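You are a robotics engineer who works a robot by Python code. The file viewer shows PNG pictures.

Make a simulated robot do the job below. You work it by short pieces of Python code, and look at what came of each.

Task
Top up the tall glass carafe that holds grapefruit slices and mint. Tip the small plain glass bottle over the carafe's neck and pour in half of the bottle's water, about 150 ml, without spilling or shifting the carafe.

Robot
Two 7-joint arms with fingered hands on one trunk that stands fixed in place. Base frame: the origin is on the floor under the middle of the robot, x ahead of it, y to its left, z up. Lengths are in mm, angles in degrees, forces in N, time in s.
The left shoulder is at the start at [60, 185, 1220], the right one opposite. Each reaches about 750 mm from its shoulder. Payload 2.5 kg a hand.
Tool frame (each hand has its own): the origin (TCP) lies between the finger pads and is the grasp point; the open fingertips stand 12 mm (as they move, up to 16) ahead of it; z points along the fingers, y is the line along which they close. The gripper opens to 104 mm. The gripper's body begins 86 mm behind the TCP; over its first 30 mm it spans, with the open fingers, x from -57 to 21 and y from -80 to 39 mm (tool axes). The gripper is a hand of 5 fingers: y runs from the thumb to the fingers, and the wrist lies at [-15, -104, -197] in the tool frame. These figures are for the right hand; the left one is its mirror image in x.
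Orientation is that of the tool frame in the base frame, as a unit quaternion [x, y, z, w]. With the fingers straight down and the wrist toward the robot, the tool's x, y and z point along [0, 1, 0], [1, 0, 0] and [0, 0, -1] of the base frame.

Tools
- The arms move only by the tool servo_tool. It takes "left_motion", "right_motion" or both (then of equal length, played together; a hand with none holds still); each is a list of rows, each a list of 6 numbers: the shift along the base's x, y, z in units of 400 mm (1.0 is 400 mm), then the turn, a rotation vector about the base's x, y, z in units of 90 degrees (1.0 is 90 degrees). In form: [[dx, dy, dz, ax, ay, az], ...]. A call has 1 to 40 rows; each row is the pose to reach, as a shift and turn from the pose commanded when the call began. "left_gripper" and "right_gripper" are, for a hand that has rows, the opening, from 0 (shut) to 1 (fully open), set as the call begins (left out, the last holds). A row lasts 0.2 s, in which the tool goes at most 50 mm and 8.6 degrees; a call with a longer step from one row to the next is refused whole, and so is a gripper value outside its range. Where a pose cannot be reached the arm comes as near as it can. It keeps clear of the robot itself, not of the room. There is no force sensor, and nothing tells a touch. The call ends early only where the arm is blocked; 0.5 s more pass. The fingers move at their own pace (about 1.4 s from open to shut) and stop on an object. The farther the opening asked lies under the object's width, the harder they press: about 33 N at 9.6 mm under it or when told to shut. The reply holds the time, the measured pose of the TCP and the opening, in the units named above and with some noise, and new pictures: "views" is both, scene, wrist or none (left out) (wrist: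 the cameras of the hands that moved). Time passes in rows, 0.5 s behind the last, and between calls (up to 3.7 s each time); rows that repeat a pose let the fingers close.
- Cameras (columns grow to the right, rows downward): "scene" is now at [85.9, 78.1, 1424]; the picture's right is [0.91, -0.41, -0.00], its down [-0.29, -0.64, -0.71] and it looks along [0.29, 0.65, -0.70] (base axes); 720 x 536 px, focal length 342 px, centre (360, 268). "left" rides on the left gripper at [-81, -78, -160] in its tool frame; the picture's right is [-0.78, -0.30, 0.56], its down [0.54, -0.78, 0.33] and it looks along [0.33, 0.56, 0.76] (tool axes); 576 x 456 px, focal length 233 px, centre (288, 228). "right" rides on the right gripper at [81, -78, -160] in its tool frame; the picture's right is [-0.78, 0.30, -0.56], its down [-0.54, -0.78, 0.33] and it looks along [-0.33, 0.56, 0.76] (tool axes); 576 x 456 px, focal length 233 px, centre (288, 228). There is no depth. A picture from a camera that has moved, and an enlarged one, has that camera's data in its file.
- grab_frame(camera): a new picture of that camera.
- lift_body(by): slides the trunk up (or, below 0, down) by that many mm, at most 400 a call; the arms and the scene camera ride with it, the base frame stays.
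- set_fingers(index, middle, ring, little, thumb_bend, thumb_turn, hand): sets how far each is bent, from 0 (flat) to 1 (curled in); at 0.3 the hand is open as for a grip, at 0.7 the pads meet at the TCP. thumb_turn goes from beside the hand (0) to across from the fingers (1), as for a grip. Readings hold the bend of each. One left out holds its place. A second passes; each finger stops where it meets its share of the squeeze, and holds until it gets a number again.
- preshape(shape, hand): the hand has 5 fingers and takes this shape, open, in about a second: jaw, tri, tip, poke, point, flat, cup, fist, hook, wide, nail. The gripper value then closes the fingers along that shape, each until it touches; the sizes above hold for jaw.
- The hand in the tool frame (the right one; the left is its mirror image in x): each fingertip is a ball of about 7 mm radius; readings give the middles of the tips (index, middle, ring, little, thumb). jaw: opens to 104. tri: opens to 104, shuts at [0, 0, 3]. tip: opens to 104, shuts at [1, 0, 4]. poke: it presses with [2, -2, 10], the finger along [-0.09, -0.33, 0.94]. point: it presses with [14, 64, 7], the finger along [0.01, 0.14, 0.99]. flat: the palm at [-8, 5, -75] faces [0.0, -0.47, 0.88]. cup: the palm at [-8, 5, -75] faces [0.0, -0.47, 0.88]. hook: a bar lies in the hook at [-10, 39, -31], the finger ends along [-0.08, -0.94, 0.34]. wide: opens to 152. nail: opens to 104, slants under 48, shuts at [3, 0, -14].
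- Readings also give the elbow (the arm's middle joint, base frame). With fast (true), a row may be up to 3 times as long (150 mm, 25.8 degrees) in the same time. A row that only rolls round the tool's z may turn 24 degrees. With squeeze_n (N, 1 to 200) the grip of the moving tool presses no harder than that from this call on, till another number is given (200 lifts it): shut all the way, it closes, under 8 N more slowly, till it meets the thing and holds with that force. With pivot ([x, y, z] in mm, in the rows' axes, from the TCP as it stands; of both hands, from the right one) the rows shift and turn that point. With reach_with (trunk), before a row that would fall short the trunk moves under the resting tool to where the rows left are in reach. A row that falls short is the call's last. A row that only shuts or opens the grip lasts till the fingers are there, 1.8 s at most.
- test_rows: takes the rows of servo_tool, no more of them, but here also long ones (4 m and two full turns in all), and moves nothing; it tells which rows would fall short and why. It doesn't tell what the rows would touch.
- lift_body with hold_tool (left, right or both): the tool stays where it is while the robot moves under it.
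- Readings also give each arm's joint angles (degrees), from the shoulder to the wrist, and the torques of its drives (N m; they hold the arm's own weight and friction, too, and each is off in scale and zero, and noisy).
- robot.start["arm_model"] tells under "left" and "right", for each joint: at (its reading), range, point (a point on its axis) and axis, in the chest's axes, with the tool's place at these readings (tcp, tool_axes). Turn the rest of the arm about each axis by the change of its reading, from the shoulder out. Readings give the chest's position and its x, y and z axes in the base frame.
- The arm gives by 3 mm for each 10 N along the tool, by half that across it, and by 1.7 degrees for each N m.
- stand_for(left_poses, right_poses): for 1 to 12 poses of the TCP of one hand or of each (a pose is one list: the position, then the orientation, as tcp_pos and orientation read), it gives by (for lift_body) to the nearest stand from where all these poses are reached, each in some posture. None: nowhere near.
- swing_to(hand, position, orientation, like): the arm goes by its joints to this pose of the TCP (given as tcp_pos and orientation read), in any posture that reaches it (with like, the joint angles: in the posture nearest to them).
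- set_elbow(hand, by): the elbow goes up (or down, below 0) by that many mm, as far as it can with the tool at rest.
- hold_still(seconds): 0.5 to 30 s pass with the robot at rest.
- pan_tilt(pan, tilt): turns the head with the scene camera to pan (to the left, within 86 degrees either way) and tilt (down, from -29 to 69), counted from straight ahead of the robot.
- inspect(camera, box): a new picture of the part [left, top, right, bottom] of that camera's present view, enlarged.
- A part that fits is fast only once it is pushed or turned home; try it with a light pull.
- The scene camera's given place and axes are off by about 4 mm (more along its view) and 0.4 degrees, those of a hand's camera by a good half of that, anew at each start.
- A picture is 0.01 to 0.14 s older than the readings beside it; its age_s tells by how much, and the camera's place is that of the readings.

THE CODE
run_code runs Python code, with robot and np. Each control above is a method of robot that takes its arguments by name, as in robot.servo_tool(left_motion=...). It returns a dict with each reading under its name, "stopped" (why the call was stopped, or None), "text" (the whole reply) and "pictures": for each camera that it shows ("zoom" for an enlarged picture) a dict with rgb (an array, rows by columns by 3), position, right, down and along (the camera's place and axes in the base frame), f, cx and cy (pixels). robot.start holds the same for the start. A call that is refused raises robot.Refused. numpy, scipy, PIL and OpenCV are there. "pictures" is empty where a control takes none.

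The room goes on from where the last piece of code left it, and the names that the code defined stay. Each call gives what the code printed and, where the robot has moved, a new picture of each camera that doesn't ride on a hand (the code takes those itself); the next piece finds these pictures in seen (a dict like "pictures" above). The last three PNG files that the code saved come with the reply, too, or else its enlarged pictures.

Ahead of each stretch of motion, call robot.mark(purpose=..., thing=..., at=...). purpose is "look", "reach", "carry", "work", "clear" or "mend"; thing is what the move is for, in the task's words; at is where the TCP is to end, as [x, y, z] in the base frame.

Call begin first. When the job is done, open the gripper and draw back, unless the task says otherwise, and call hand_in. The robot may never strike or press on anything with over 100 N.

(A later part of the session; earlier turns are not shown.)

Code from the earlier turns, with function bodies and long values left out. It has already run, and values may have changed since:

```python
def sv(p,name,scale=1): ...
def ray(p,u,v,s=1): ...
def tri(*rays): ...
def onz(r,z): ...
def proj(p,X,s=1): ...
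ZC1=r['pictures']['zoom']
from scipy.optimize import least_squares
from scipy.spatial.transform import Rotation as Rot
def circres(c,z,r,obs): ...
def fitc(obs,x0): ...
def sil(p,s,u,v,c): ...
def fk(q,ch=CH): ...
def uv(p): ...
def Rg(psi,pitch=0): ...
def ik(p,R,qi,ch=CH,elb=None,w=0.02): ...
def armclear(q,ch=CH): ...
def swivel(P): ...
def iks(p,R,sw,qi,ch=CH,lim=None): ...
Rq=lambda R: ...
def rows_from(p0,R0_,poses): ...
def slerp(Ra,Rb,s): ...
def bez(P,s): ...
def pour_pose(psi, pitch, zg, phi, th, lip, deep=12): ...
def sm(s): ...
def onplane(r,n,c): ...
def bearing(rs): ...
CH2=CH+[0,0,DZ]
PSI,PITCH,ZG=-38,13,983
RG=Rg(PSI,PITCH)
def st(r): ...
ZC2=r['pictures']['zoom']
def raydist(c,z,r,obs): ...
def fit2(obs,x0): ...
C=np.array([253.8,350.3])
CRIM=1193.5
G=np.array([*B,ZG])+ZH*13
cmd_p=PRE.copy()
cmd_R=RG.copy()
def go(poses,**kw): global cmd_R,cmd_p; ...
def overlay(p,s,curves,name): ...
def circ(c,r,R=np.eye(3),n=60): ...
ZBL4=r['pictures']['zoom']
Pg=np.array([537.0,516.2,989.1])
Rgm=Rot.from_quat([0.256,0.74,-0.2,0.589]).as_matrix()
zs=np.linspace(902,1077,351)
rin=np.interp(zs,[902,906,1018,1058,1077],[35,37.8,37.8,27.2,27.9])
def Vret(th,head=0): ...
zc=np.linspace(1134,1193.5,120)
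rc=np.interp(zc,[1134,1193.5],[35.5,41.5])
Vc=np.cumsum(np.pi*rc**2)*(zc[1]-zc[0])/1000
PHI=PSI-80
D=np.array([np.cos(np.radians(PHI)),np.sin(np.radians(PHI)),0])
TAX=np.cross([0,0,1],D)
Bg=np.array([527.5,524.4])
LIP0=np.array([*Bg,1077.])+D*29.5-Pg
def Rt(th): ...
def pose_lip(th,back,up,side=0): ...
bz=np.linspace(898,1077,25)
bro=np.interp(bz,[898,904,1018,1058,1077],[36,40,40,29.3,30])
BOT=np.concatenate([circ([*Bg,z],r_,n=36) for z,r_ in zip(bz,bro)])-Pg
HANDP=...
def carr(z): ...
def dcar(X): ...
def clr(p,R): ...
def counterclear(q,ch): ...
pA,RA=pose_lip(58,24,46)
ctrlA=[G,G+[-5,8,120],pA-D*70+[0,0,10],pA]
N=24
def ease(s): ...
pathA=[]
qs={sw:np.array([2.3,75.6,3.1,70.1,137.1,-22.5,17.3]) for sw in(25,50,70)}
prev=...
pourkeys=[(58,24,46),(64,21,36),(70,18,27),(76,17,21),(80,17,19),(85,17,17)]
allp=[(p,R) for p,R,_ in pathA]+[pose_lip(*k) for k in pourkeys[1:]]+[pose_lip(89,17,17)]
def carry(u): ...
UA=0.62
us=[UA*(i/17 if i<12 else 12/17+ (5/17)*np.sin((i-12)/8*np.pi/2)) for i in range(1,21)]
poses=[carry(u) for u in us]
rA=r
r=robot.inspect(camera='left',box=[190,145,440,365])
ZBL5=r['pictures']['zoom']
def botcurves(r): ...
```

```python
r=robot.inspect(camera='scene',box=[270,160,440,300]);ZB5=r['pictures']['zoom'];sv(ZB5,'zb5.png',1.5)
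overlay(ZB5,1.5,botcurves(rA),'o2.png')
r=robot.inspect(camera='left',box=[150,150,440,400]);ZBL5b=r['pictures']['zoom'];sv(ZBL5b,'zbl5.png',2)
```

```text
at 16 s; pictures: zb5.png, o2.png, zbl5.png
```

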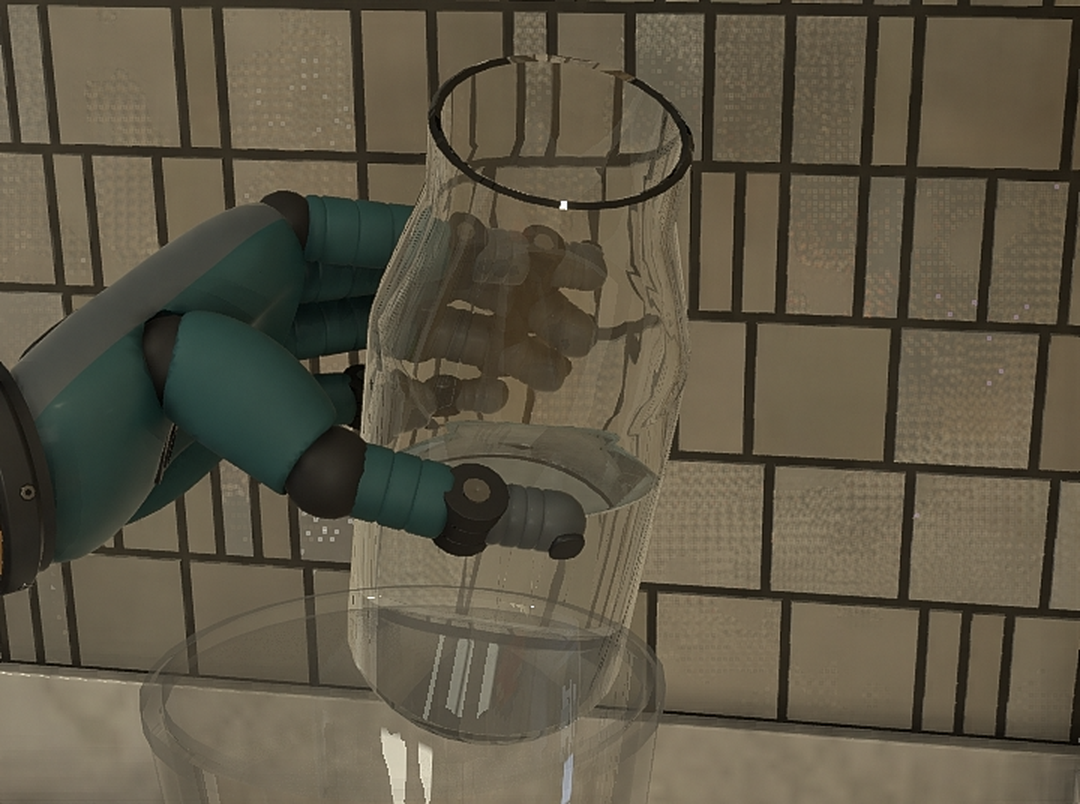

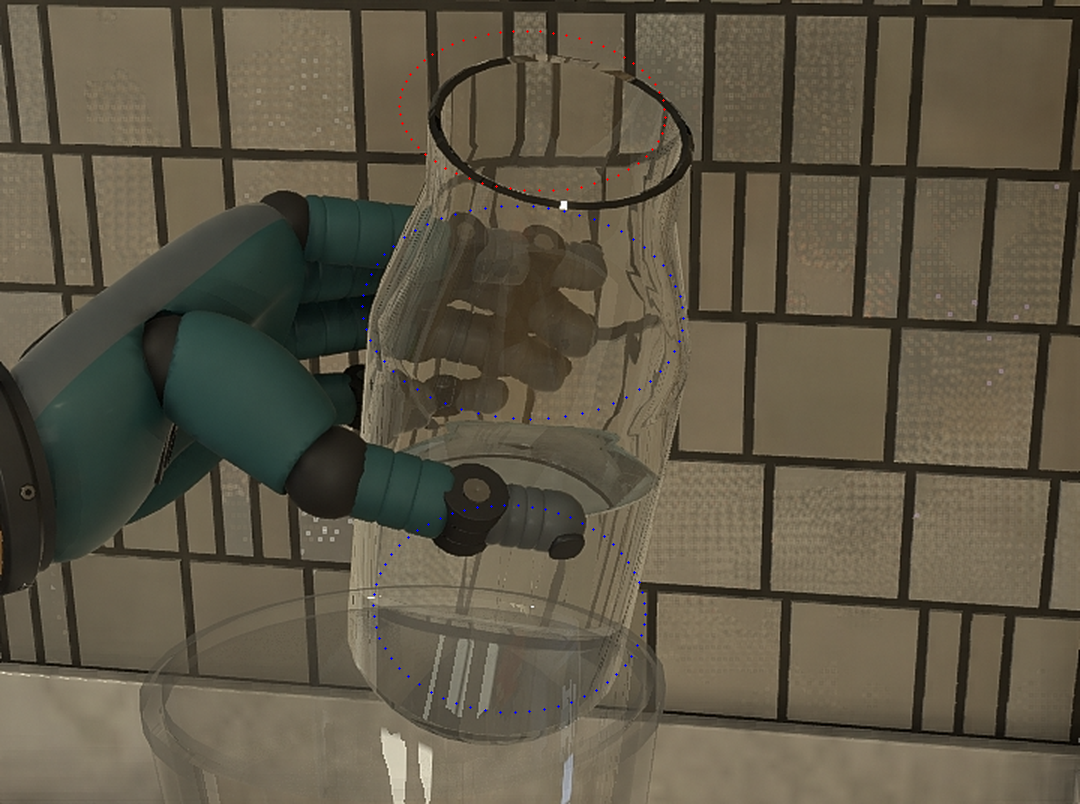

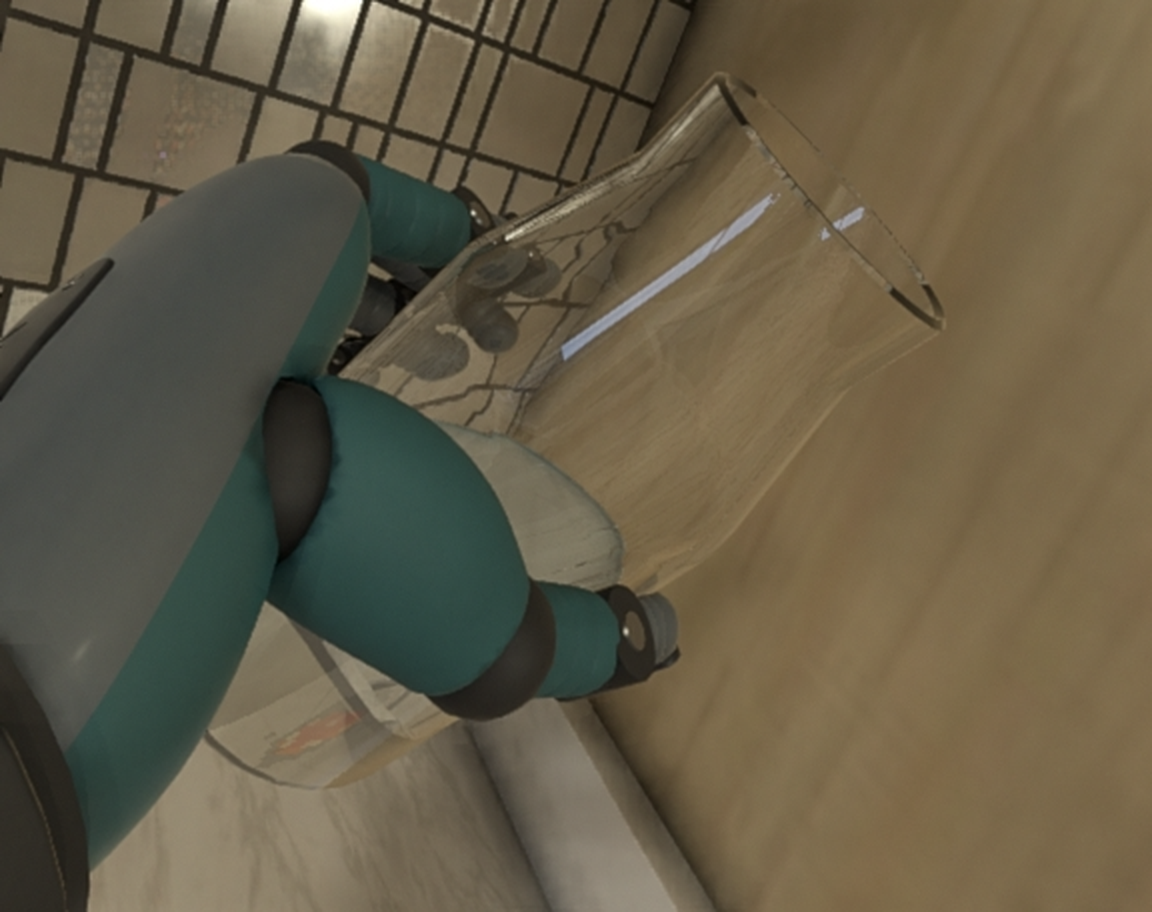

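```python
import cv2
def frame(a):
    a=a/np.linalg.norm(a);e1=np.cross(a,[0.3,-0.9,0.1]);e1/=np.linalg.norm(e1);return np.stack([e1,np.cross(a,e1),a],1)
def prof(s):return np.interp(s,[0,19,59,172,179],[30,29,39.8,39.8,36])
def bres(c,a,rims,sils,rr=30.0):
    a=a/np.linalg.norm(a);out=[];X=circ(c,rr,frame(a),720)
    for p,s,pts in rims:
        cnt=proj(p,X,s).astype(np.float32).reshape(-1,1,2);dep=(c-p['position'])@p['along']
        out+=[-cv2.pointPolygonTest(cnt,(float(u),float(v)),True)/s/p['f']*dep for u,v in pts]
    for p,s,pts in sils:
        for u,v in pts:
            o,d=ray(p,u,v,s);n=np.cross(d,a);n/=np.linalg.norm(n)
            out.append(abs((o-c)@n)-39.8)
    return np.array(out)
def fitb(rims,sils,c0,a0):
    F=frame(a0)
    f=least_squares(lambda x:bres(c0+x[:3]-10,F@np.array([(x[3]-10)/100,(x[4]-10)/100,1]),rims,sils),np.full(5,10.),diff_step=5e-3)
    x=f.x;a=F@np.array([(x[3]-10)/100,(x[4]-10)/100,1]);a/=np.linalg.norm(a)
    return c0+x[:3]-10,a,f.fun.round(1)
def pose_of(r):return np.array(r['left_tcp_pos']),Rot.from_quat(r['left_orientation']).as_matrix()
pT,RT=pose_of(rA)
c_t0=Rgm.T@(np.array([*Bg,1077.])-Pg);a_t0=Rgm.T@np.array([0,0,1.])
rimS=[(ZB5,1.5,[(428,118),(440,85),(480,61),(540,54),(600,64),(660,95),(694,148),(680,185),(640,205),(585,210),(520,199),(455,166)])]
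rimH=[(ZBL5b,2,[(722,73),(716,84),(742,125),(800,200),(888,293),(925,322),(944,324),(932,285),(865,203),(758,96)])]
silS=[(ZB5,1.5,[(364,360),(356,480),(349,600),(348,640),(682,410),(660,510),(640,590),(620,668)])]
silH=[(ZBL5b,2,[(450,265),(400,312),(345,368),(690,568),(655,592),(450,722),(400,756),(350,781)])]
print('at grasp',c_t0.round(1),a_t0.round(3))
for name,ri,si in [('scene',rimS,silS),('hand',rimH,silH),('both',rimS+rimH,silS+silH)]:
    c,a,res=fitb(ri,si,pT+RT@c_t0,RT@a_t0)
    print(name,(RT.T@(c-pT)).round(1),(RT.T@a).round(3),'ang',np.degrees(np.arccos(RT.T@a@a_t0)).round(1),np.abs(res).max())
c_t=RT.T@(c-pT);a_t=RT.T@a
# same hand-only fit for the picture right after closing
r4H=[(ZBL4,2,[(680,58),(671,68),(705,133),(780,222),(875,322),(930,362),(958,360),(942,305),(860,205),(735,80)])]
s4H=[(ZBL4,2,[(350,315),(300,368),(225,440),(640,648),(590,680),(330,835),(280,866)])]
c,a,res=fitb(r4H,s4H,Pg+Rgm@c_t0,Rgm@a_t0);print('closing',(Rgm.T@(c-Pg)).round(1),(Rgm.T@a).round(3),np.abs(res).max())
```

```text
at grasp [-82.8   1.1 -32.1] [-0.974  0.006 -0.226]
scene [-85.5  -7.2 -25.2] [-0.987  0.055 -0.154] ang 5.1 0.6
hand [-81.2   0.7 -30.7] [-0.971  0.004 -0.238] ang 0.7 5.8
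both [-77.2   3.7 -23.7] [-0.987  0.042 -0.154] ang 4.7 1.8
closing [-83.    1.6 -29.2] [-0.973 -0.004 -0.23 ] 0.7
at 16 s; pictures: none, as the robot has not moved
```

```python
def bres(c,a,rims,sils,rr=30.0):
    a=a/np.linalg.norm(a);out=[];F=frame(a);n=2000;X=circ(c,rr,F,n)
    for p,s,pts in rims:
        W=proj(p,X,s);dep=(c-p['position'])@p['along'];T=np.roll(W,-1,0)-np.roll(W,1,0);T/=np.linalg.norm(T,axis=1)[:,None]
        Nn=np.stack([T[:,1],-T[:,0]],1)
        if np.sum(Nn*(W-W.mean(0)))<0:Nn=-Nn
        for u,v in pts:
            k=np.argmin(np.hypot(W[:,0]-u,W[:,1]-v));out.append((np.array([u,v])-W[k])@Nn[k]/s/p['f']*dep)
    for p,s,pts in sils:
        for u,v in pts:
            o,d=ray(p,u,v,s);n_=np.cross(d,a);n_/=np.linalg.norm(n_);out.append(abs((o-c)@n_)-39.8)
    return np.array(out)
def fitb(rims,sils,c0,a0):
    F=frame(a0);x=np.zeros(5)
    fun=lambda x:bres(c0+x[:3],F@np.array([x[3]/100,x[4]/100,1]),rims,sils)
    for it in range(40):
        f0=fun(x);J=np.stack([(fun(x+h)-fun(x-h))/0.4 for h in np.eye(5)*0.2],1)
        x=x-0.6*np.linalg.solve(J.T@J+0.02*np.eye(5),J.T@f0)
    a=F@np.array([x[3]/100,x[4]/100,1]);a/=np.linalg.norm(a)
    return c0+x[:3],a,fun(x).round(1)
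for name,ri,si in [('scene',rimS,silS),('hand',rimH,silH),('both',rimS+rimH,silS+silH)]:
    c,a,res=fitb(ri,si,pT+RT@c_t,RT@a_t)
    print(name,(RT.T@(c-pT)).round(1),(RT.T@a).round(3),'ang',np.degrees(np.arccos(RT.T@a@a_t0)).round(1),np.abs(res).max())
c_t=RT.T@(c-pT);a_t=RT.T@a
def jac(q,ch):
    t,R,P=fk(q,ch);J=[]
    for i in range(7):
        h=np.zeros(7);h[i]=.01;t2,R2,_=fk(q+h,ch);J.append(np.r_[(t2-t)/1000,Rot.from_matrix(R2@R.T).as_rotvec()]/np.radians(.01))
    return np.array(J).T
def simpath(q,poses,ch):
    q=q.copy();out=[]
    for p,R in poses:
        for k in range(6):
            t,Rr,P=fk(q,ch);e=np.r_[(p-t)/1000,Rot.from_matrix(R@Rr.T).as_rotvec()]
            q=q+np.degrees(np.linalg.pinv(jac(q,ch))@e)*(0.5 if k<4 else 1)
        out.append(q.copy())
    return out
o=simpath(np.array([2.3,75.6,3.1,70.1,137.1,-22.5,17.3]),[carry(u) for u in us],CH2);print('min-norm predicts',o[-1].round(0),swivel(fk(o[-1],CH2)[2]))
o=simpath(np.array(rA['left_joint angles']),[carry(u) for u in np.linspace(UA,1,10)]+[pose_lip(*k) for k in pourkeys[1:]],CH2)
for q in o[::3]:print(q.round(0),round(swivel(fk(q,CH2)[2])),uv(fk(q,CH2)[2][3]),counterclear(q,CH2))
Sx=seen['scene'] if 'scene' in seen else None
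print([uv(onz(ray(ZC2,(u-250+9)*1.5*1308.4/341.7,0,1.5),900)) for u in (250,)])
Sg=robot.grab_frame(camera='scene')['pictures']['scene']
print('knobs',[uv(onz(ray(Sg,u,v),915)) for u,v in [(8,460),(28,464),(52,468),(78,474)]],'hob corner',uv(onz(ray(Sg,190,522),905)))
```

```text
scene [-85.5  -7.2 -25.2] [-0.987  0.055 -0.154] ang 5.1 0.6
hand [-76.5   5.5 -20.4] [-0.987  0.043 -0.156] ang 4.6 0.8
both [-76.8   4.  -23.6] [-0.987  0.044 -0.153] ang 4.8 1.8
min-norm predicts [-26.  63.  79. 101.  97. -51.  37.] 36.9223253019588
[-24.  62.  78. 101.  96. -52.  37.] 35 [321. 292. 991.] 23
[-21.  57.  85. 108.  98. -55.  27.] 26 [310. 288. 970.] 2
[-18.  53.  86. 113. 101. -55.  17.] 22 [303. 281. 953.] -15
[-17.  52.  86. 115. 102. -55.  12.] 20 [301. 277. 945.] -23
[ -9.  50.  82. 112. 109. -55. -12.] 16 [312. 259. 933.] -35
[array([1266.,  632.,  900.])]
knobs [array([365., 512., 915.]), array([366., 479., 915.]), array([367., 442., 915.]), array([366., 401., 915.])] hob corner [347. 226. 905.]
at 16 s; pictures: none, as the robot has not moved
```

```python
def align(a,b):
    v=np.cross(a,b);s=np.linalg.norm(v)
    return Rot.from_rotvec(v/s*np.arctan2(s,a@b)).as_matrix() if s>1e-9 else np.eye(3)
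def pose_b(th,back,up,side=0):
    # tool pose that puts the measured bottle at tilt th with its lip at the given place
    R=Rt(th)@RG;aw=Rt(th)@np.array([0,0,1.]);R=align(R@a_t,aw)@R
    lip=np.array([*C,CRIM+up])-D*back+TAX*side
    cw=lip-Rt(th)@D*29.5
    return cw-R@c_t,R
def clr2(p,R):
    c=p+R@c_t;a=R@a_t;F=frame(a)
    Xb=np.concatenate([circ(c-a*s,prof(s),F,36) for s in np.linspace(0,179,40)]);Xh=HANDP@R.T+p
    return round(dcar(Xb).min()),round(dcar(Xh).min())
pB,RB=pose_b(62,24,42)
def seg2(n=16):
    ctrl=[cmd_p,cmd_p+(pB-cmd_p)*0.4+[0,0,14],pB-D*12+[0,0,2],pB]
    return [(bez(ctrl,ease(i/n)),slerp(cmd_R,RB,ease(i/n))) for i in range(1,n+1)]
P2=seg2();print([clr2(*x) for x in P2[1::2]])
rest=[pose_b(*k) for k in [(66,21,34),(70,18,27),(76,17,21),(80,17,19),(85,17,17),(88,17,17)]];print([clr2(*x) for x in rest])
qn=np.array(rA['left_joint angles'])
for sw in (50,55,60):
    q,e=iks(cmd_p,cmd_R,sw,qn,CH2);print('sw',sw,q.round(0),uv(fk(q,CH2)[2][3]))
    o=simpath(q,P2+rest,CH2)
    for q in (o[7],o[15],o[18],o[-1]):print('   ',q.round(0),round(swivel(fk(q,CH2)[2])),uv(fk(q,CH2)[2][3]),counterclear(q,CH2),round(armclear(q,CH2)))
    back=([(cmd_p,cmd_R)]+P2+rest)[::-1]+[carry(u) for u in us[::-1]]+[(G,RG)]
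    q=simpath(o[-1],back,CH2)[-1];print('   back',q.round(0),round(swivel(fk(q,CH2)[2])),round(armclear(q,CH2)))
```

```text
[(96, 73), (85, 63), (69, 50), (53, 37), (39, 28), (29, 21), (24, 19), (22, 19)]
[(17, 21), (12, 22), (11, 27), (11, 30), (12, 32), (14, 34)]
sw 50 [-48.  64.  90. 101. 107. -41.  34.] [ 297.  319. 1023.]
    [-40.  57.  92. 108. 112. -42.  18.] 40 [281. 316. 992.] 24 82
    [-29.  52.  89. 111. 120. -46.  -5.] 31 [280. 299. 959.] -9 84
    [-21.  51.  85. 110. 125. -50. -23.] 25 [293. 283. 946.] -22 86
    [-15.  54.  83. 106. 128. -54. -36.] 21 [311. 274. 951.] -17 88
   back [-63.  95.  42.  68. 209. -21. -32.] 109 81
sw 55 [-56.  63.  94. 101. 112. -37.  32.] [ 289.  326. 1035.]
    [-47.  57.  95. 108. 117. -39.  15.] 45 [ 272.  324. 1003.] 35 82
    [-34.  52.  91. 111. 124. -43.  -7.] 35 [272. 307. 967.] -1 84
    [-25.  51.  86. 110. 128. -47. -25.] 29 [286. 291. 952.] -16 86
    [-19.  54.  84. 106. 131. -52. -38.] 24 [304. 282. 955.] -13 88
   back [-71.  94.  51.  68. 206. -21. -30.] 107 81
sw 60 [-65.  63.  98. 101. 117. -34.  29.] [ 282.  332. 1049.]
    [-54.  56.  98. 108. 122. -35.  12.] 49 [ 263.  332. 1014.] 46 82
    [-39.  52.  92. 111. 128. -40. -10.] 39 [264. 315. 975.] 7 84
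    [-29.  51.  87. 110. 132. -45. -27.] 32 [279. 299. 958.] -10 86
    [-23.  54.  85. 106. 134. -50. -40.] 27 [298. 289. 959.] -9 88
   back [-79.  94.  60.  68. 203. -21. -28.] 106 81
at 16 s; pictures: none, as the robot has not moved
```

```python
for up in (70,100,130):
    q=qn.copy()
    for k in range(1,11):q=simpath(q,[(cmd_p,cmd_R)],CH2+[0,0,up*k/10])[-1]
    ch=CH2+[0,0,up];print('up',up,q.round(0),round(swivel(fk(q,ch)[2])),uv(fk(q,ch)[2][3]))
    o=simpath(q,P2+rest,ch)
    for q in (o[7],o[15],o[18],o[-1]):print('   ',q.round(0),round(swivel(fk(q,ch)[2])),uv(fk(q,ch)[2][3]),counterclear(q,ch),round(armclear(q,ch)))
    back=([(cmd_p,cmd_R)]+P2+rest)[::-1]+[carry(u) for u in us[::-1]]+[(G,RG)]
    ob=simpath(o[-1],back,ch);q=ob[-1];print('   back',q.round(0),round(swivel(fk(q,ch)[2])),min(round(armclear(q,ch)) for q in ob))
```

```text
up 70 [-23.  52.  72. 104.  98. -48.  27.] 37 [ 292.  284. 1018.]
    [-19.  44.  78. 112. 104. -52.  10.] 27 [278. 270. 990.] 22 82
    [-12.  38.  80. 114. 113. -58. -11.] 18 [276. 243. 965.] -3 84
    [ -6.  37.  79. 111. 117. -63. -28.] 12 [288. 225. 958.] -10 86
    [ -1.  39.  78. 109. 120. -67. -39.] 8 [306. 219. 965.] -3 88
   back [ 12.  54.  15.  60. 111. -36.  14.] 48 42
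up 100 [-22.  47.  69. 104.  99. -47.  22.] 37 [ 281.  278. 1031.]
    [-19.  39.  76. 112. 106. -52.   4.] 27 [ 264.  261. 1003.] 35 82
    [-12.  33.  79. 113. 115. -59. -17.] 17 [262. 232. 979.] 12 84
    [ -6.  32.  78. 111. 119. -65. -33.] 12 [274. 214. 973.] 5 86
    [ -1.  34.  78. 108. 121. -69. -44.] 8 [292. 208. 979.] 11 88
   back [ 15.  48.  19.  55. 109. -39.   7.] 40 28
up 130 [-21.  43.  67. 104. 100. -46.  16.] 36 [ 270.  270. 1046.]
    [-18.  35.  74. 111. 108. -52.  -2.] 27 [ 250.  250. 1019.] 53 82
    [-12.  29.  78. 112. 116. -61. -23.] 17 [248. 221. 997.] 32 84
    [ -6.  28.  78. 110. 120. -67. -39.] 12 [260. 203. 992.] 25 86
    [ -2.  30.  78. 107. 122. -72. -49.] 8 [278. 198. 997.] 29 88
   back [ 19.  44.  22.  48. 107. -43.  -1.] 32 14
at 16 s; pictures: none, as the robot has not moved
```

```python
for up,sw in [(60,55),(60,62),(80,58),(100,55),(100,62),(130,36)]:
    ch=CH2+[0,0,up]
    q,e=iks(cmd_p,cmd_R,sw,qn,ch);print('up',up,'sw',sw,q.round(0),uv(fk(q,ch)[2][3]))
    o=simpath(q,P2+rest[:-1],ch);E=np.array([fk(q,ch)[2][3] for q in o]);k=E[:,2].argmin()
    print('    lowest',uv(E[k]),'end q',o[-1].round(0))
    back=([(cmd_p,cmd_R)]+P2+rest[:-1])[::-1]+[carry(u) for u in us[::-1]]+[(G,RG)]
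    if sw==36: back=back[:-21]+[(cmd_p+(G+[0,0,135]-cmd_p)*s,slerp(cmd_R,RG,s)) for s in np.linspace(0,1,12)]
    ob=simpath(o[-1],back,ch);q=ob[-1];print('    back',q.round(0),round(swivel(fk(q,ch)[2])),min(round(armclear(q,ch)) for q in ob), armclear(q,CH2) if sw==36 else '')
```

```text
up 60 sw 55 [-47.  56.  80. 104. 113. -34.  23.] [ 272.  322. 1058.]
    lowest [268. 262. 967.] end q [-14.  42.  79. 109. 128. -57. -41.]
    back [ 10.  68.  -5.  61. 147. -25.  -0.] 75 68 
up 60 sw 62 [-57.  57.  84. 104. 121. -29.  18.] [ 265.  332. 1078.]
    lowest [266. 271. 974.] end q [-18.  43.  80. 109. 132. -54. -44.]
    back [ 12.  73. -17.  61. 166. -23. -12.] 85 73 
up 80 sw 58 [-49.  55.  78. 104. 117. -31.  18.] [ 264.  324. 1075.]
    lowest [263. 255. 978.] end q [-15.  39.  78. 109. 130. -58. -45.]
    back [ 11.  63.  -3.  58. 144. -27.  -2.] 70 62 
up 100 sw 55 [-43.  52.  73. 104. 115. -33.  15.] [ 261.  317. 1076.]
    lowest [252. 246. 985.] end q [-12.  35.  77. 109. 129. -61. -47.]
    back [ 12.  57.   3.  55. 133. -31.  -1.] 60 51 
up 100 sw 62 [-51.  53.  75. 104. 124. -28.  10.] [ 256.  328. 1096.]
    lowest [250. 255. 992.] end q [-17.  36.  77. 109. 133. -58. -50.]
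    back [ 12.  61.  -4.  55. 145. -29.  -7.] 68 57 
up 130 sw 36 [-21.  43.  67. 104. 100. -47.  16.] [ 270.  270. 1045.]
    lowest [252. 208. 992.] end q [ -3.  29.  78. 108. 122. -71. -47.]
    back [ 12.  62.  16.  68. 103. -37.  32.] 51 69 53.48640581263048
at 16 s; pictures: none, as the robot has not moved
```

```python
robot.mark(purpose='carry',thing='small plain glass bottle, to the neck of the carafe',at=pB.round().tolist())
r=robot.lift_body(by=130,hold_tool='left');st(r);rB=r
print(r['left_bend'],r['right_tcp_pos'])
Rm=pose_of(r)[1];print(' err',(np.array(r['left_tcp_pos'])-cmd_p).round(1),np.degrees(Rot.from_matrix(Rm@cmd_R.T).as_rotvec()).round(2))
def botcurves(r):
    p,R=pose_of(r);c=p+R@c_t;a=R@a_t;F=frame(a)
    return [(circ(c-a*s,rr,F),col) for s,rr,col in [(0,30,'red'),(59,39.8,'blue'),(173,39.8,'blue')]]
r=robot.inspect(camera='left',box=[150,150,440,400]);ZBL6=r['pictures']['zoom'];overlay(ZBL6,2,botcurves(rB),'o.png')
```

```text
t 18.6 stopped None tcp [382.5, 491.6, 1190.0] [0.397, 0.695, -0.007, 0.6] open 67.9
 q [-22.   42.7  67.4 104.9  99.9 -46.7  17.3] tau [3.77, 10.54, 4.82, 4.12, 1.1, 2.12, 0.07] elbow [ 270.  271. 1044.] sw 36 clear 88 chest [   2.7    2.8 1220.5]
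[0.34, 0.41, 0.4, 0.41, 0.54, 0.99] [265.0, 16.2, 1411.4]
 err [-0.6  1.2 -0.8] [-0.06  0.17  0.13]
at 19 s; pictures: scene, o.png
```

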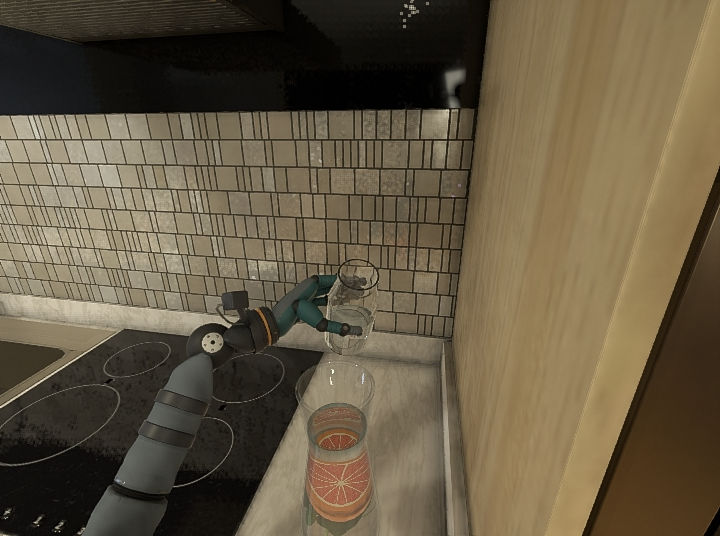

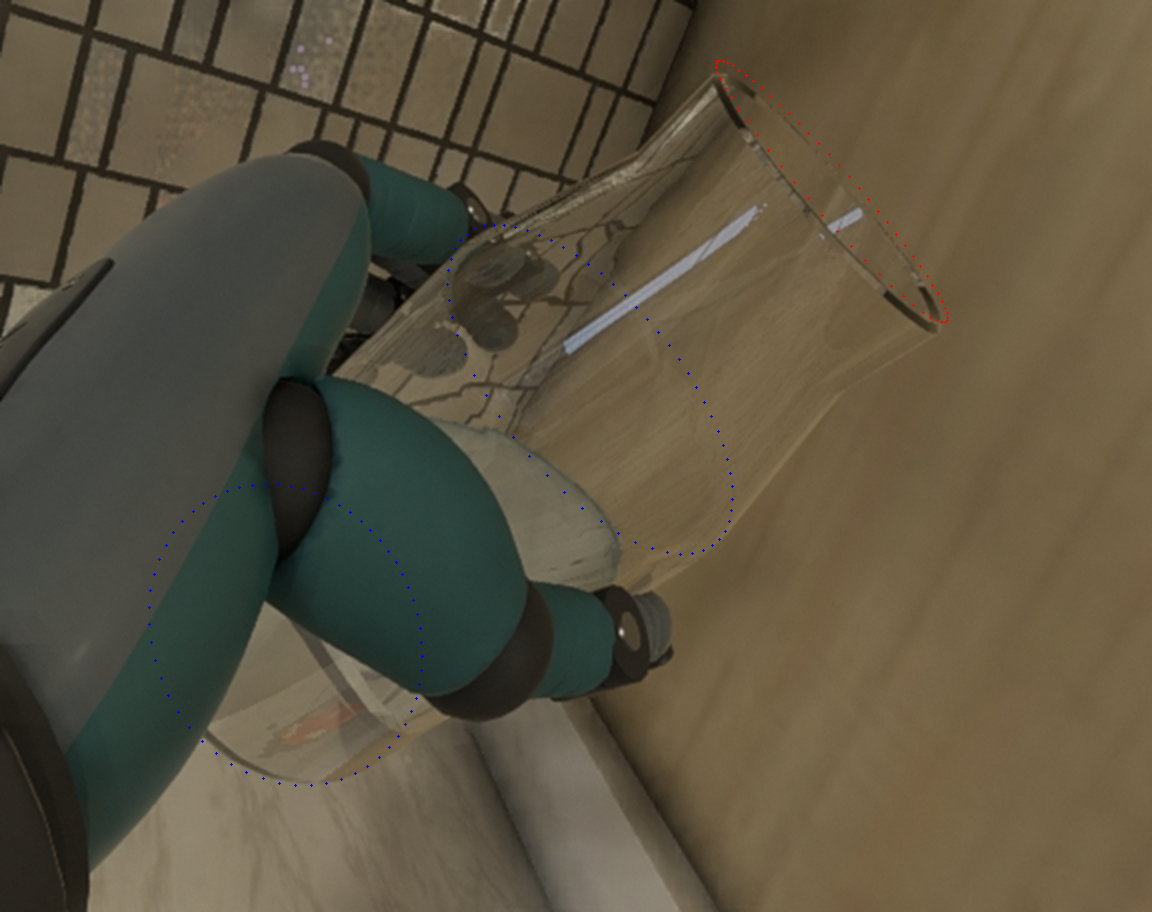

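```python
r=robot.inspect(camera='scene',box=[260,350,420,480]);ZC3=r['pictures']['zoom']   # start level from this viewpoint
r=go(seg2(14),squeeze_n=40);rC=r;print(r['left_bend'])
r=robot.inspect(camera='left',box=[150,150,570,456]);ZBL7=r['pictures']['zoom'];overlay(ZBL7,2,botcurves(rC)+[(circ([*C,CRIM],44.3),'yellow')],'o.png')
r=robot.inspect(camera='left',box=[150,150,440,400]);ZBL7b=r['pictures']['zoom'];sv(ZBL7b,'l.png',2)
r=robot.inspect(camera='scene',box=[230,280,450,460]);ZB7=r['pictures']['zoom'];overlay(ZB7,1.5,botcurves(rC)+[(circ([*C,CRIM],44.3),'yellow')],'o2.png')
```

```text
t 21.9 stopped None tcp [312.9, 440.4, 1223.3] [0.552, 0.553, 0.218, 0.585] open 67.6
 q [-11.4  28.5  78.5 113.5 115.6 -61.3 -21.7] tau [3.44, 9.48, 1.77, 3.75, 1.47, 1.72, -0.07] elbow [247. 223. 996.] sw 17 clear 83 chest [   2.4    2.4 1220.5]
 err [-1.1  0.9  1.3] [-0.12  0.34  0.1 ]
[0.34, 0.41, 0.41, 0.42, 0.54, 0.99]
at 22 s; pictures: scene, o.png, l.png, o2.png
```

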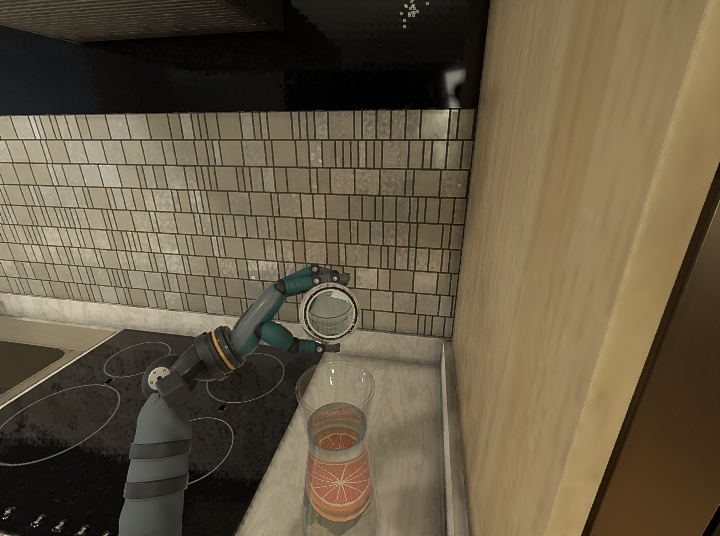

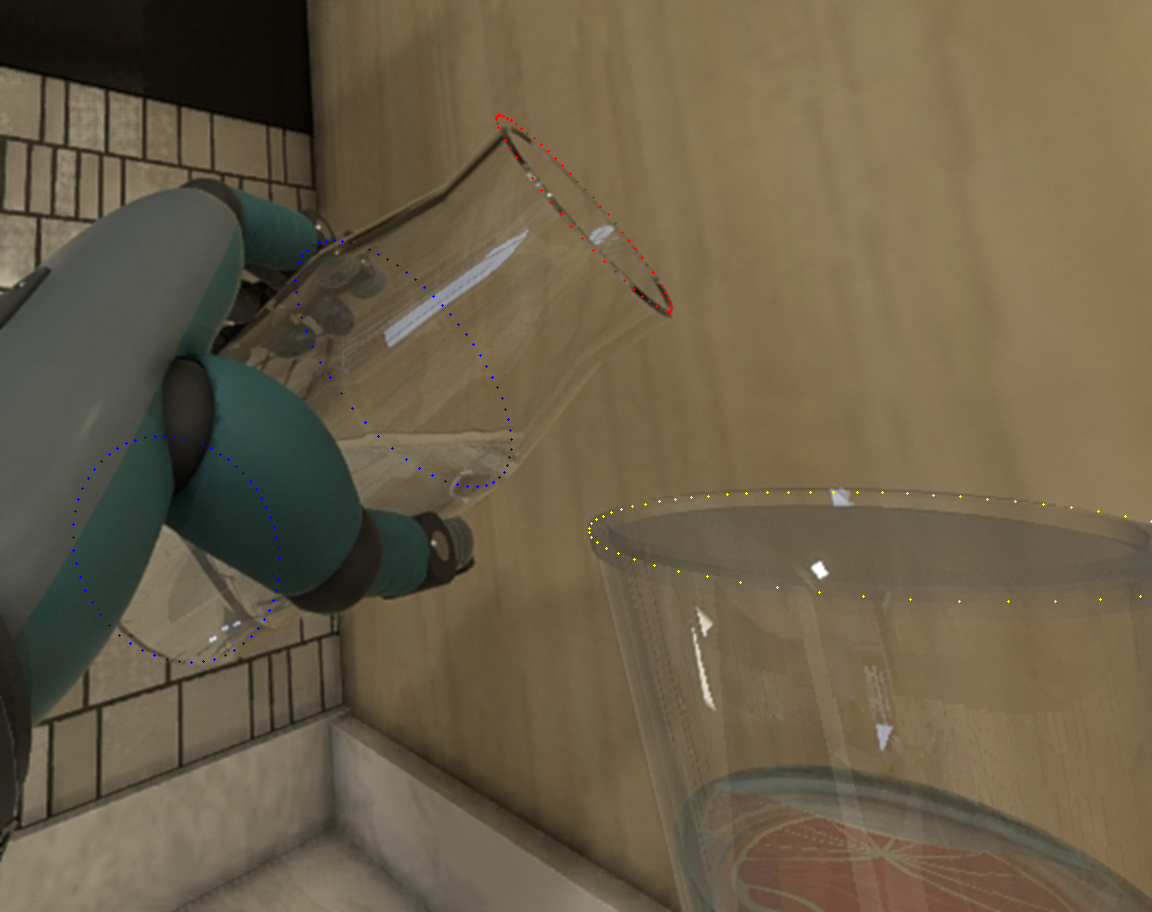

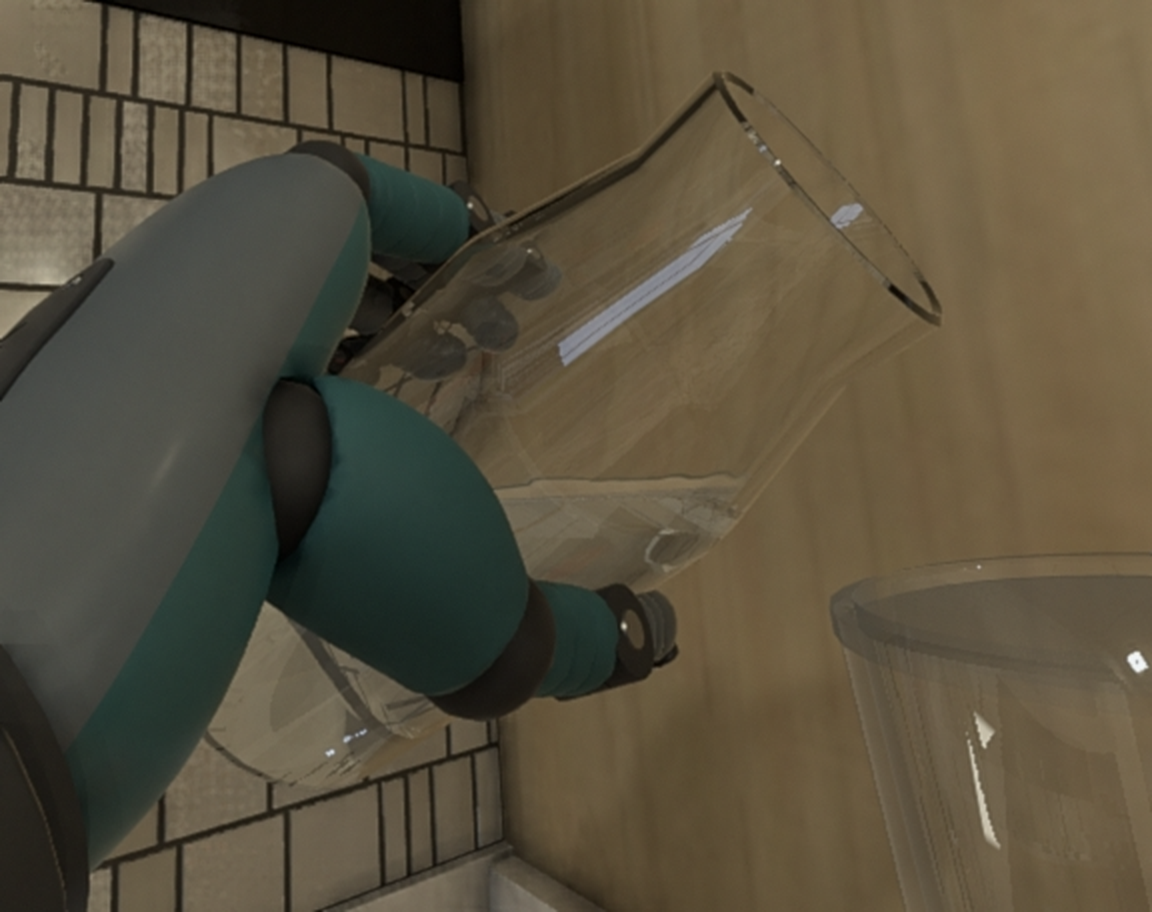

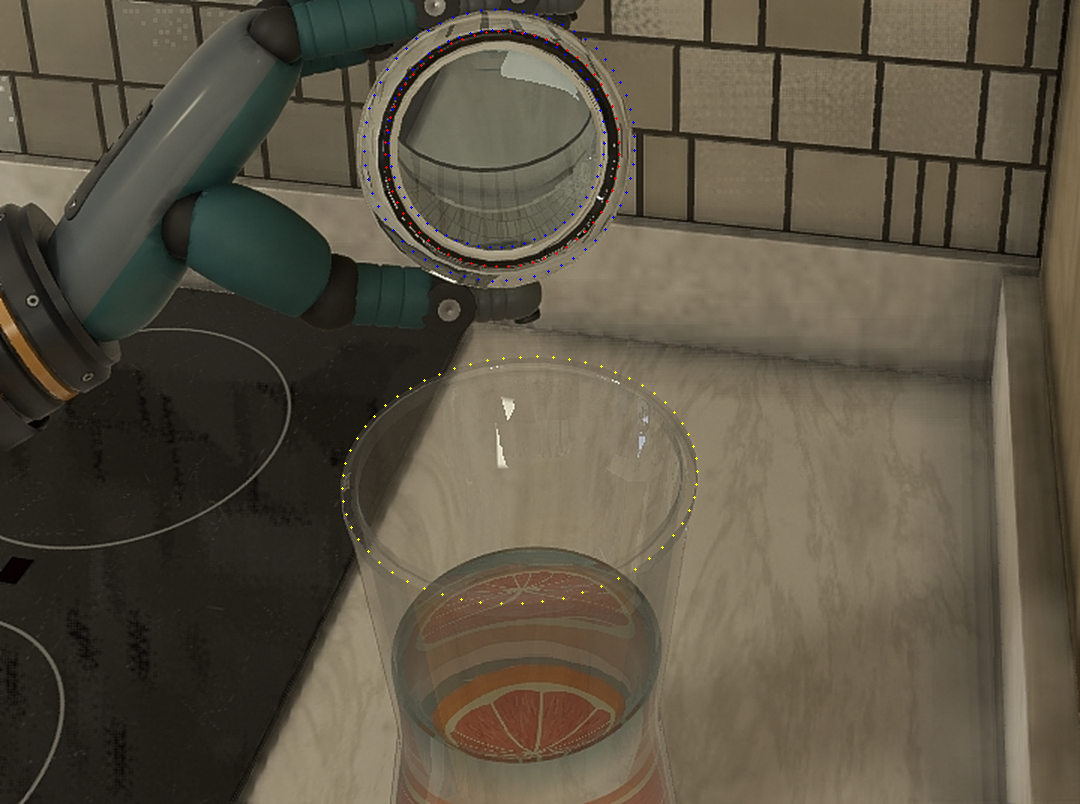

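```python
from scipy.ndimage import map_coordinates, gaussian_filter
LBOX=[260,350,420,480]
def rcar(z):return np.interp(z,[1112,1135,1169,1193.5],[33.0,35.4,38.7,41.4])
def vol(z0,z1):
    z=np.linspace(z0,z1,100);return float(np.mean(np.pi*rcar(z)**2)*(z1-z0)/1000)
def level(p,Cc=None,show=None):
    Cc=C if Cc is None else Cc
    g=gaussian_filter(np.asarray(p['rgb'],float).mean(2),0.8)
    az=np.arctan2(*(Cc-p['position'][:2])[::-1]);ang=az+np.radians(np.r_[np.linspace(-75,-18,40),np.linspace(18,75,40)])
    zs=np.arange(1125,1190,0.25);sc=[]
    for z in zs:
        v=[]
        for dr in(-0.8,0.8):
            X=np.stack([Cc[0]+(rcar(z)+dr)*np.cos(ang),Cc[1]+(rcar(z)+dr)*np.sin(ang),z+0*ang],1);w=proj(p,X)
            v.append(map_coordinates(g,[w[:,1]-.5,w[:,0]-.5],order=1))
        sc.append(np.mean(v[1]-v[0]))
    sc=np.array(sc);z=zs[sc.argmax()]
    if show:overlay(p,1.5,[(circ([*Cc,z],rcar(z)),'lime'),(circ([*Cc,CRIM],44.3),'yellow')],show)
    return z,round(sc.max(),1)
ZC4=robot.inspect(camera='scene',box=LBOX)['pictures']['zoom']
print(level(ZC1),level(ZC3),level(ZC4,show='lv.png'))
Z_0=level(ZC4)[0]
print([(z,round(vol(Z_0,z))) for z in range(1150,1180,3)])
```

```text
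(np.float64(1134.5), np.float64(45.0)) (np.float64(1134.25), np.float64(43.0)) (np.float64(1134.5), np.float64(43.5))
[(1150, 63), (1153, 76), (1156, 89), (1159, 103), (1162, 116), (1165, 130), (1168, 144), (1171, 158), (1174, 173), (1177, 187)]
at 22 s; pictures: lv.png
```

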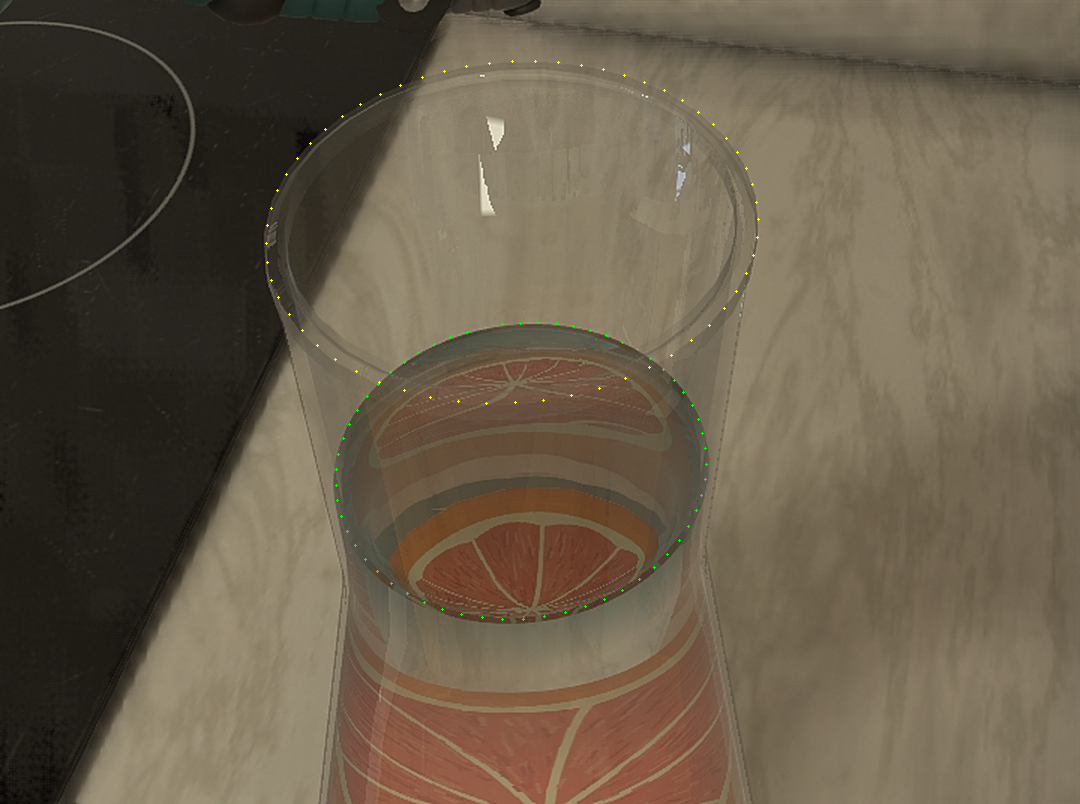

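```python
KT=[62,66,70,76,80,85,90];KB=[24,20,17,15,15,15,15];KU=[42,34,28,22,20,18,18]
def pth(th):return pose_b(th,np.interp(th,KT,KB),np.interp(th,KT,KU))
ths=[62.8,64.6,67,69.4,71.5,73.2,74.5,75.5,76.3,77,77.6,78.2,78.7,79.2,79.7,80.1,80.5,80.8,81]
print([clr2(*pth(t)) for t in ths[::3]])
robot.mark(purpose='work',thing='pour half of the small bottle\'s water into the carafe',at=pth(83.5)[0].round().tolist())
r=go([pth(t) for t in ths]);rD=r
def look(r,tag=''):
    z=robot.inspect(camera='scene',box=LBOX)['pictures']['zoom'];lv=level(z,show='lv.png');print('level',lv,'ml',round(vol(Z_0,lv[0])))
    h=robot.inspect(camera='left',box=[150,150,570,456])['pictures']['zoom'];overlay(h,2,botcurves(r)[:1],'o.png')
    return z,h
Zd,Hd=look(r)
```

```text
[(21, 19), (13, 21), (11, 24), (11, 25), (11, 27), (11, 28), (11, 29)]
t 26.1 stopped None tcp [310.1, 432.1, 1226.9] [0.613, 0.467, 0.339, 0.54] open 63.0
 q [ -3.9  28.1  78.6 110.2 120.3 -69.6 -42. ] tau [3.83, 8.39, 1.27, 4.05, 1.58, 1.82, -0.04] elbow [267. 196. 992.] sw 9 clear 85 chest [   2.5    2.4 1220.5]
 err [ 0.4  0.7 -0.4] [-0.09  0.15  0.08]
level (np.float64(1134.5), np.float64(42.3)) ml 0
at 28 s; pictures: scene, lv.png, o.png
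```

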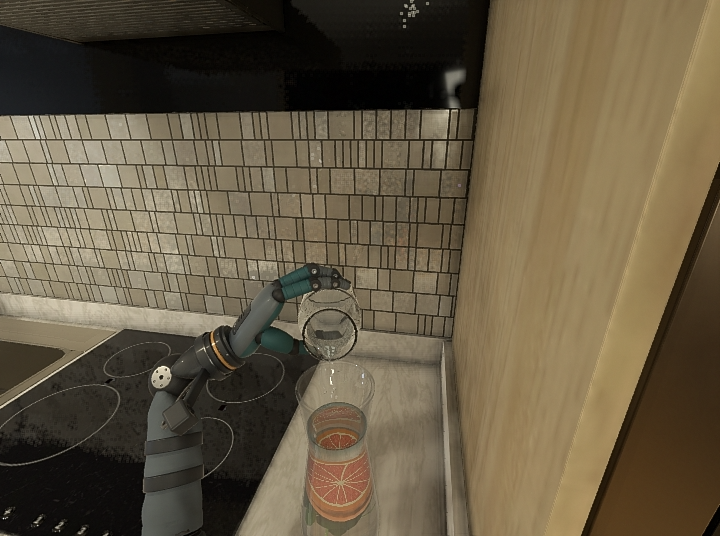

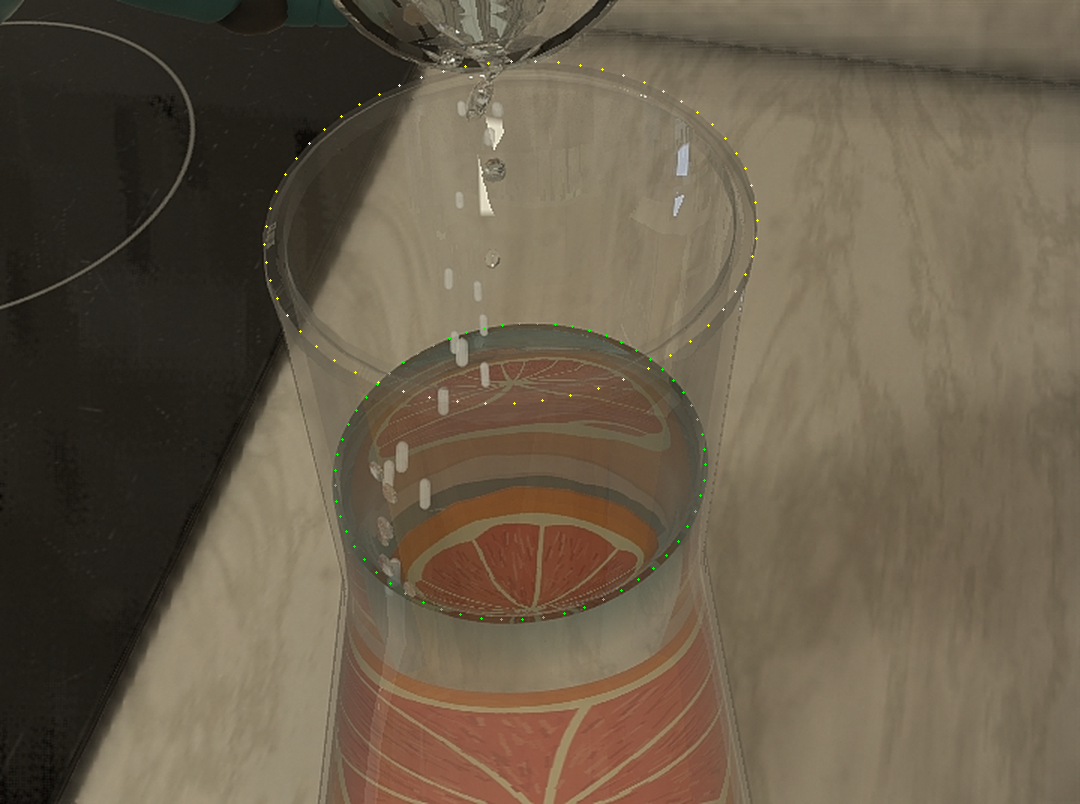

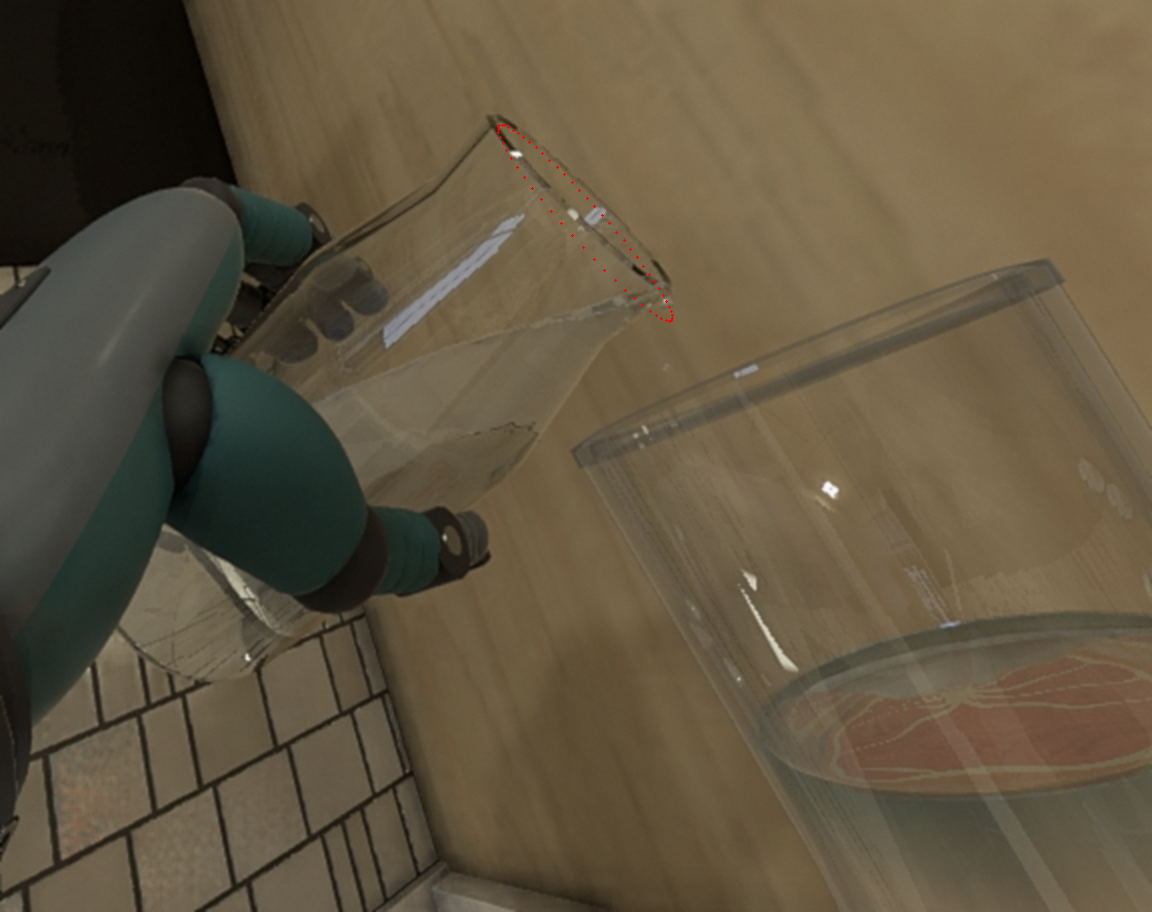

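```python
print(rD['left_bend'],rD['left_fingertips'])
r=robot.inspect(camera='left',box=[150,150,440,400]);H8=r['pictures']['zoom'];sv(H8,'l.png',2);print(r['text'])
r=robot.inspect(camera='scene',box=[240,250,420,385]);S8=r['pictures']['zoom'];sv(S8,'s.png',1.5)
z=robot.inspect(camera='scene',box=LBOX)['pictures']['zoom'];lv=level(z,show='lv.png');print('level',lv,'ml',round(vol(Z_0,lv[0])))
```

```text
[0.4, 0.42, 0.43, 0.45, 0.55, 0.96] [[-4.5, 46.0, 4.5], [12.2, 42.7, 3.8], [27.7, 43.6, 1.6], [42.4, 42.4, -12.0], [-6.8, -41.8, 2.1]]
1.82 times; it has an f, cx and cy of its own
level (np.float64(1136.5), np.float64(42.6)) ml 8
at 34 s; pictures: l.png, s.png, lv.png
```

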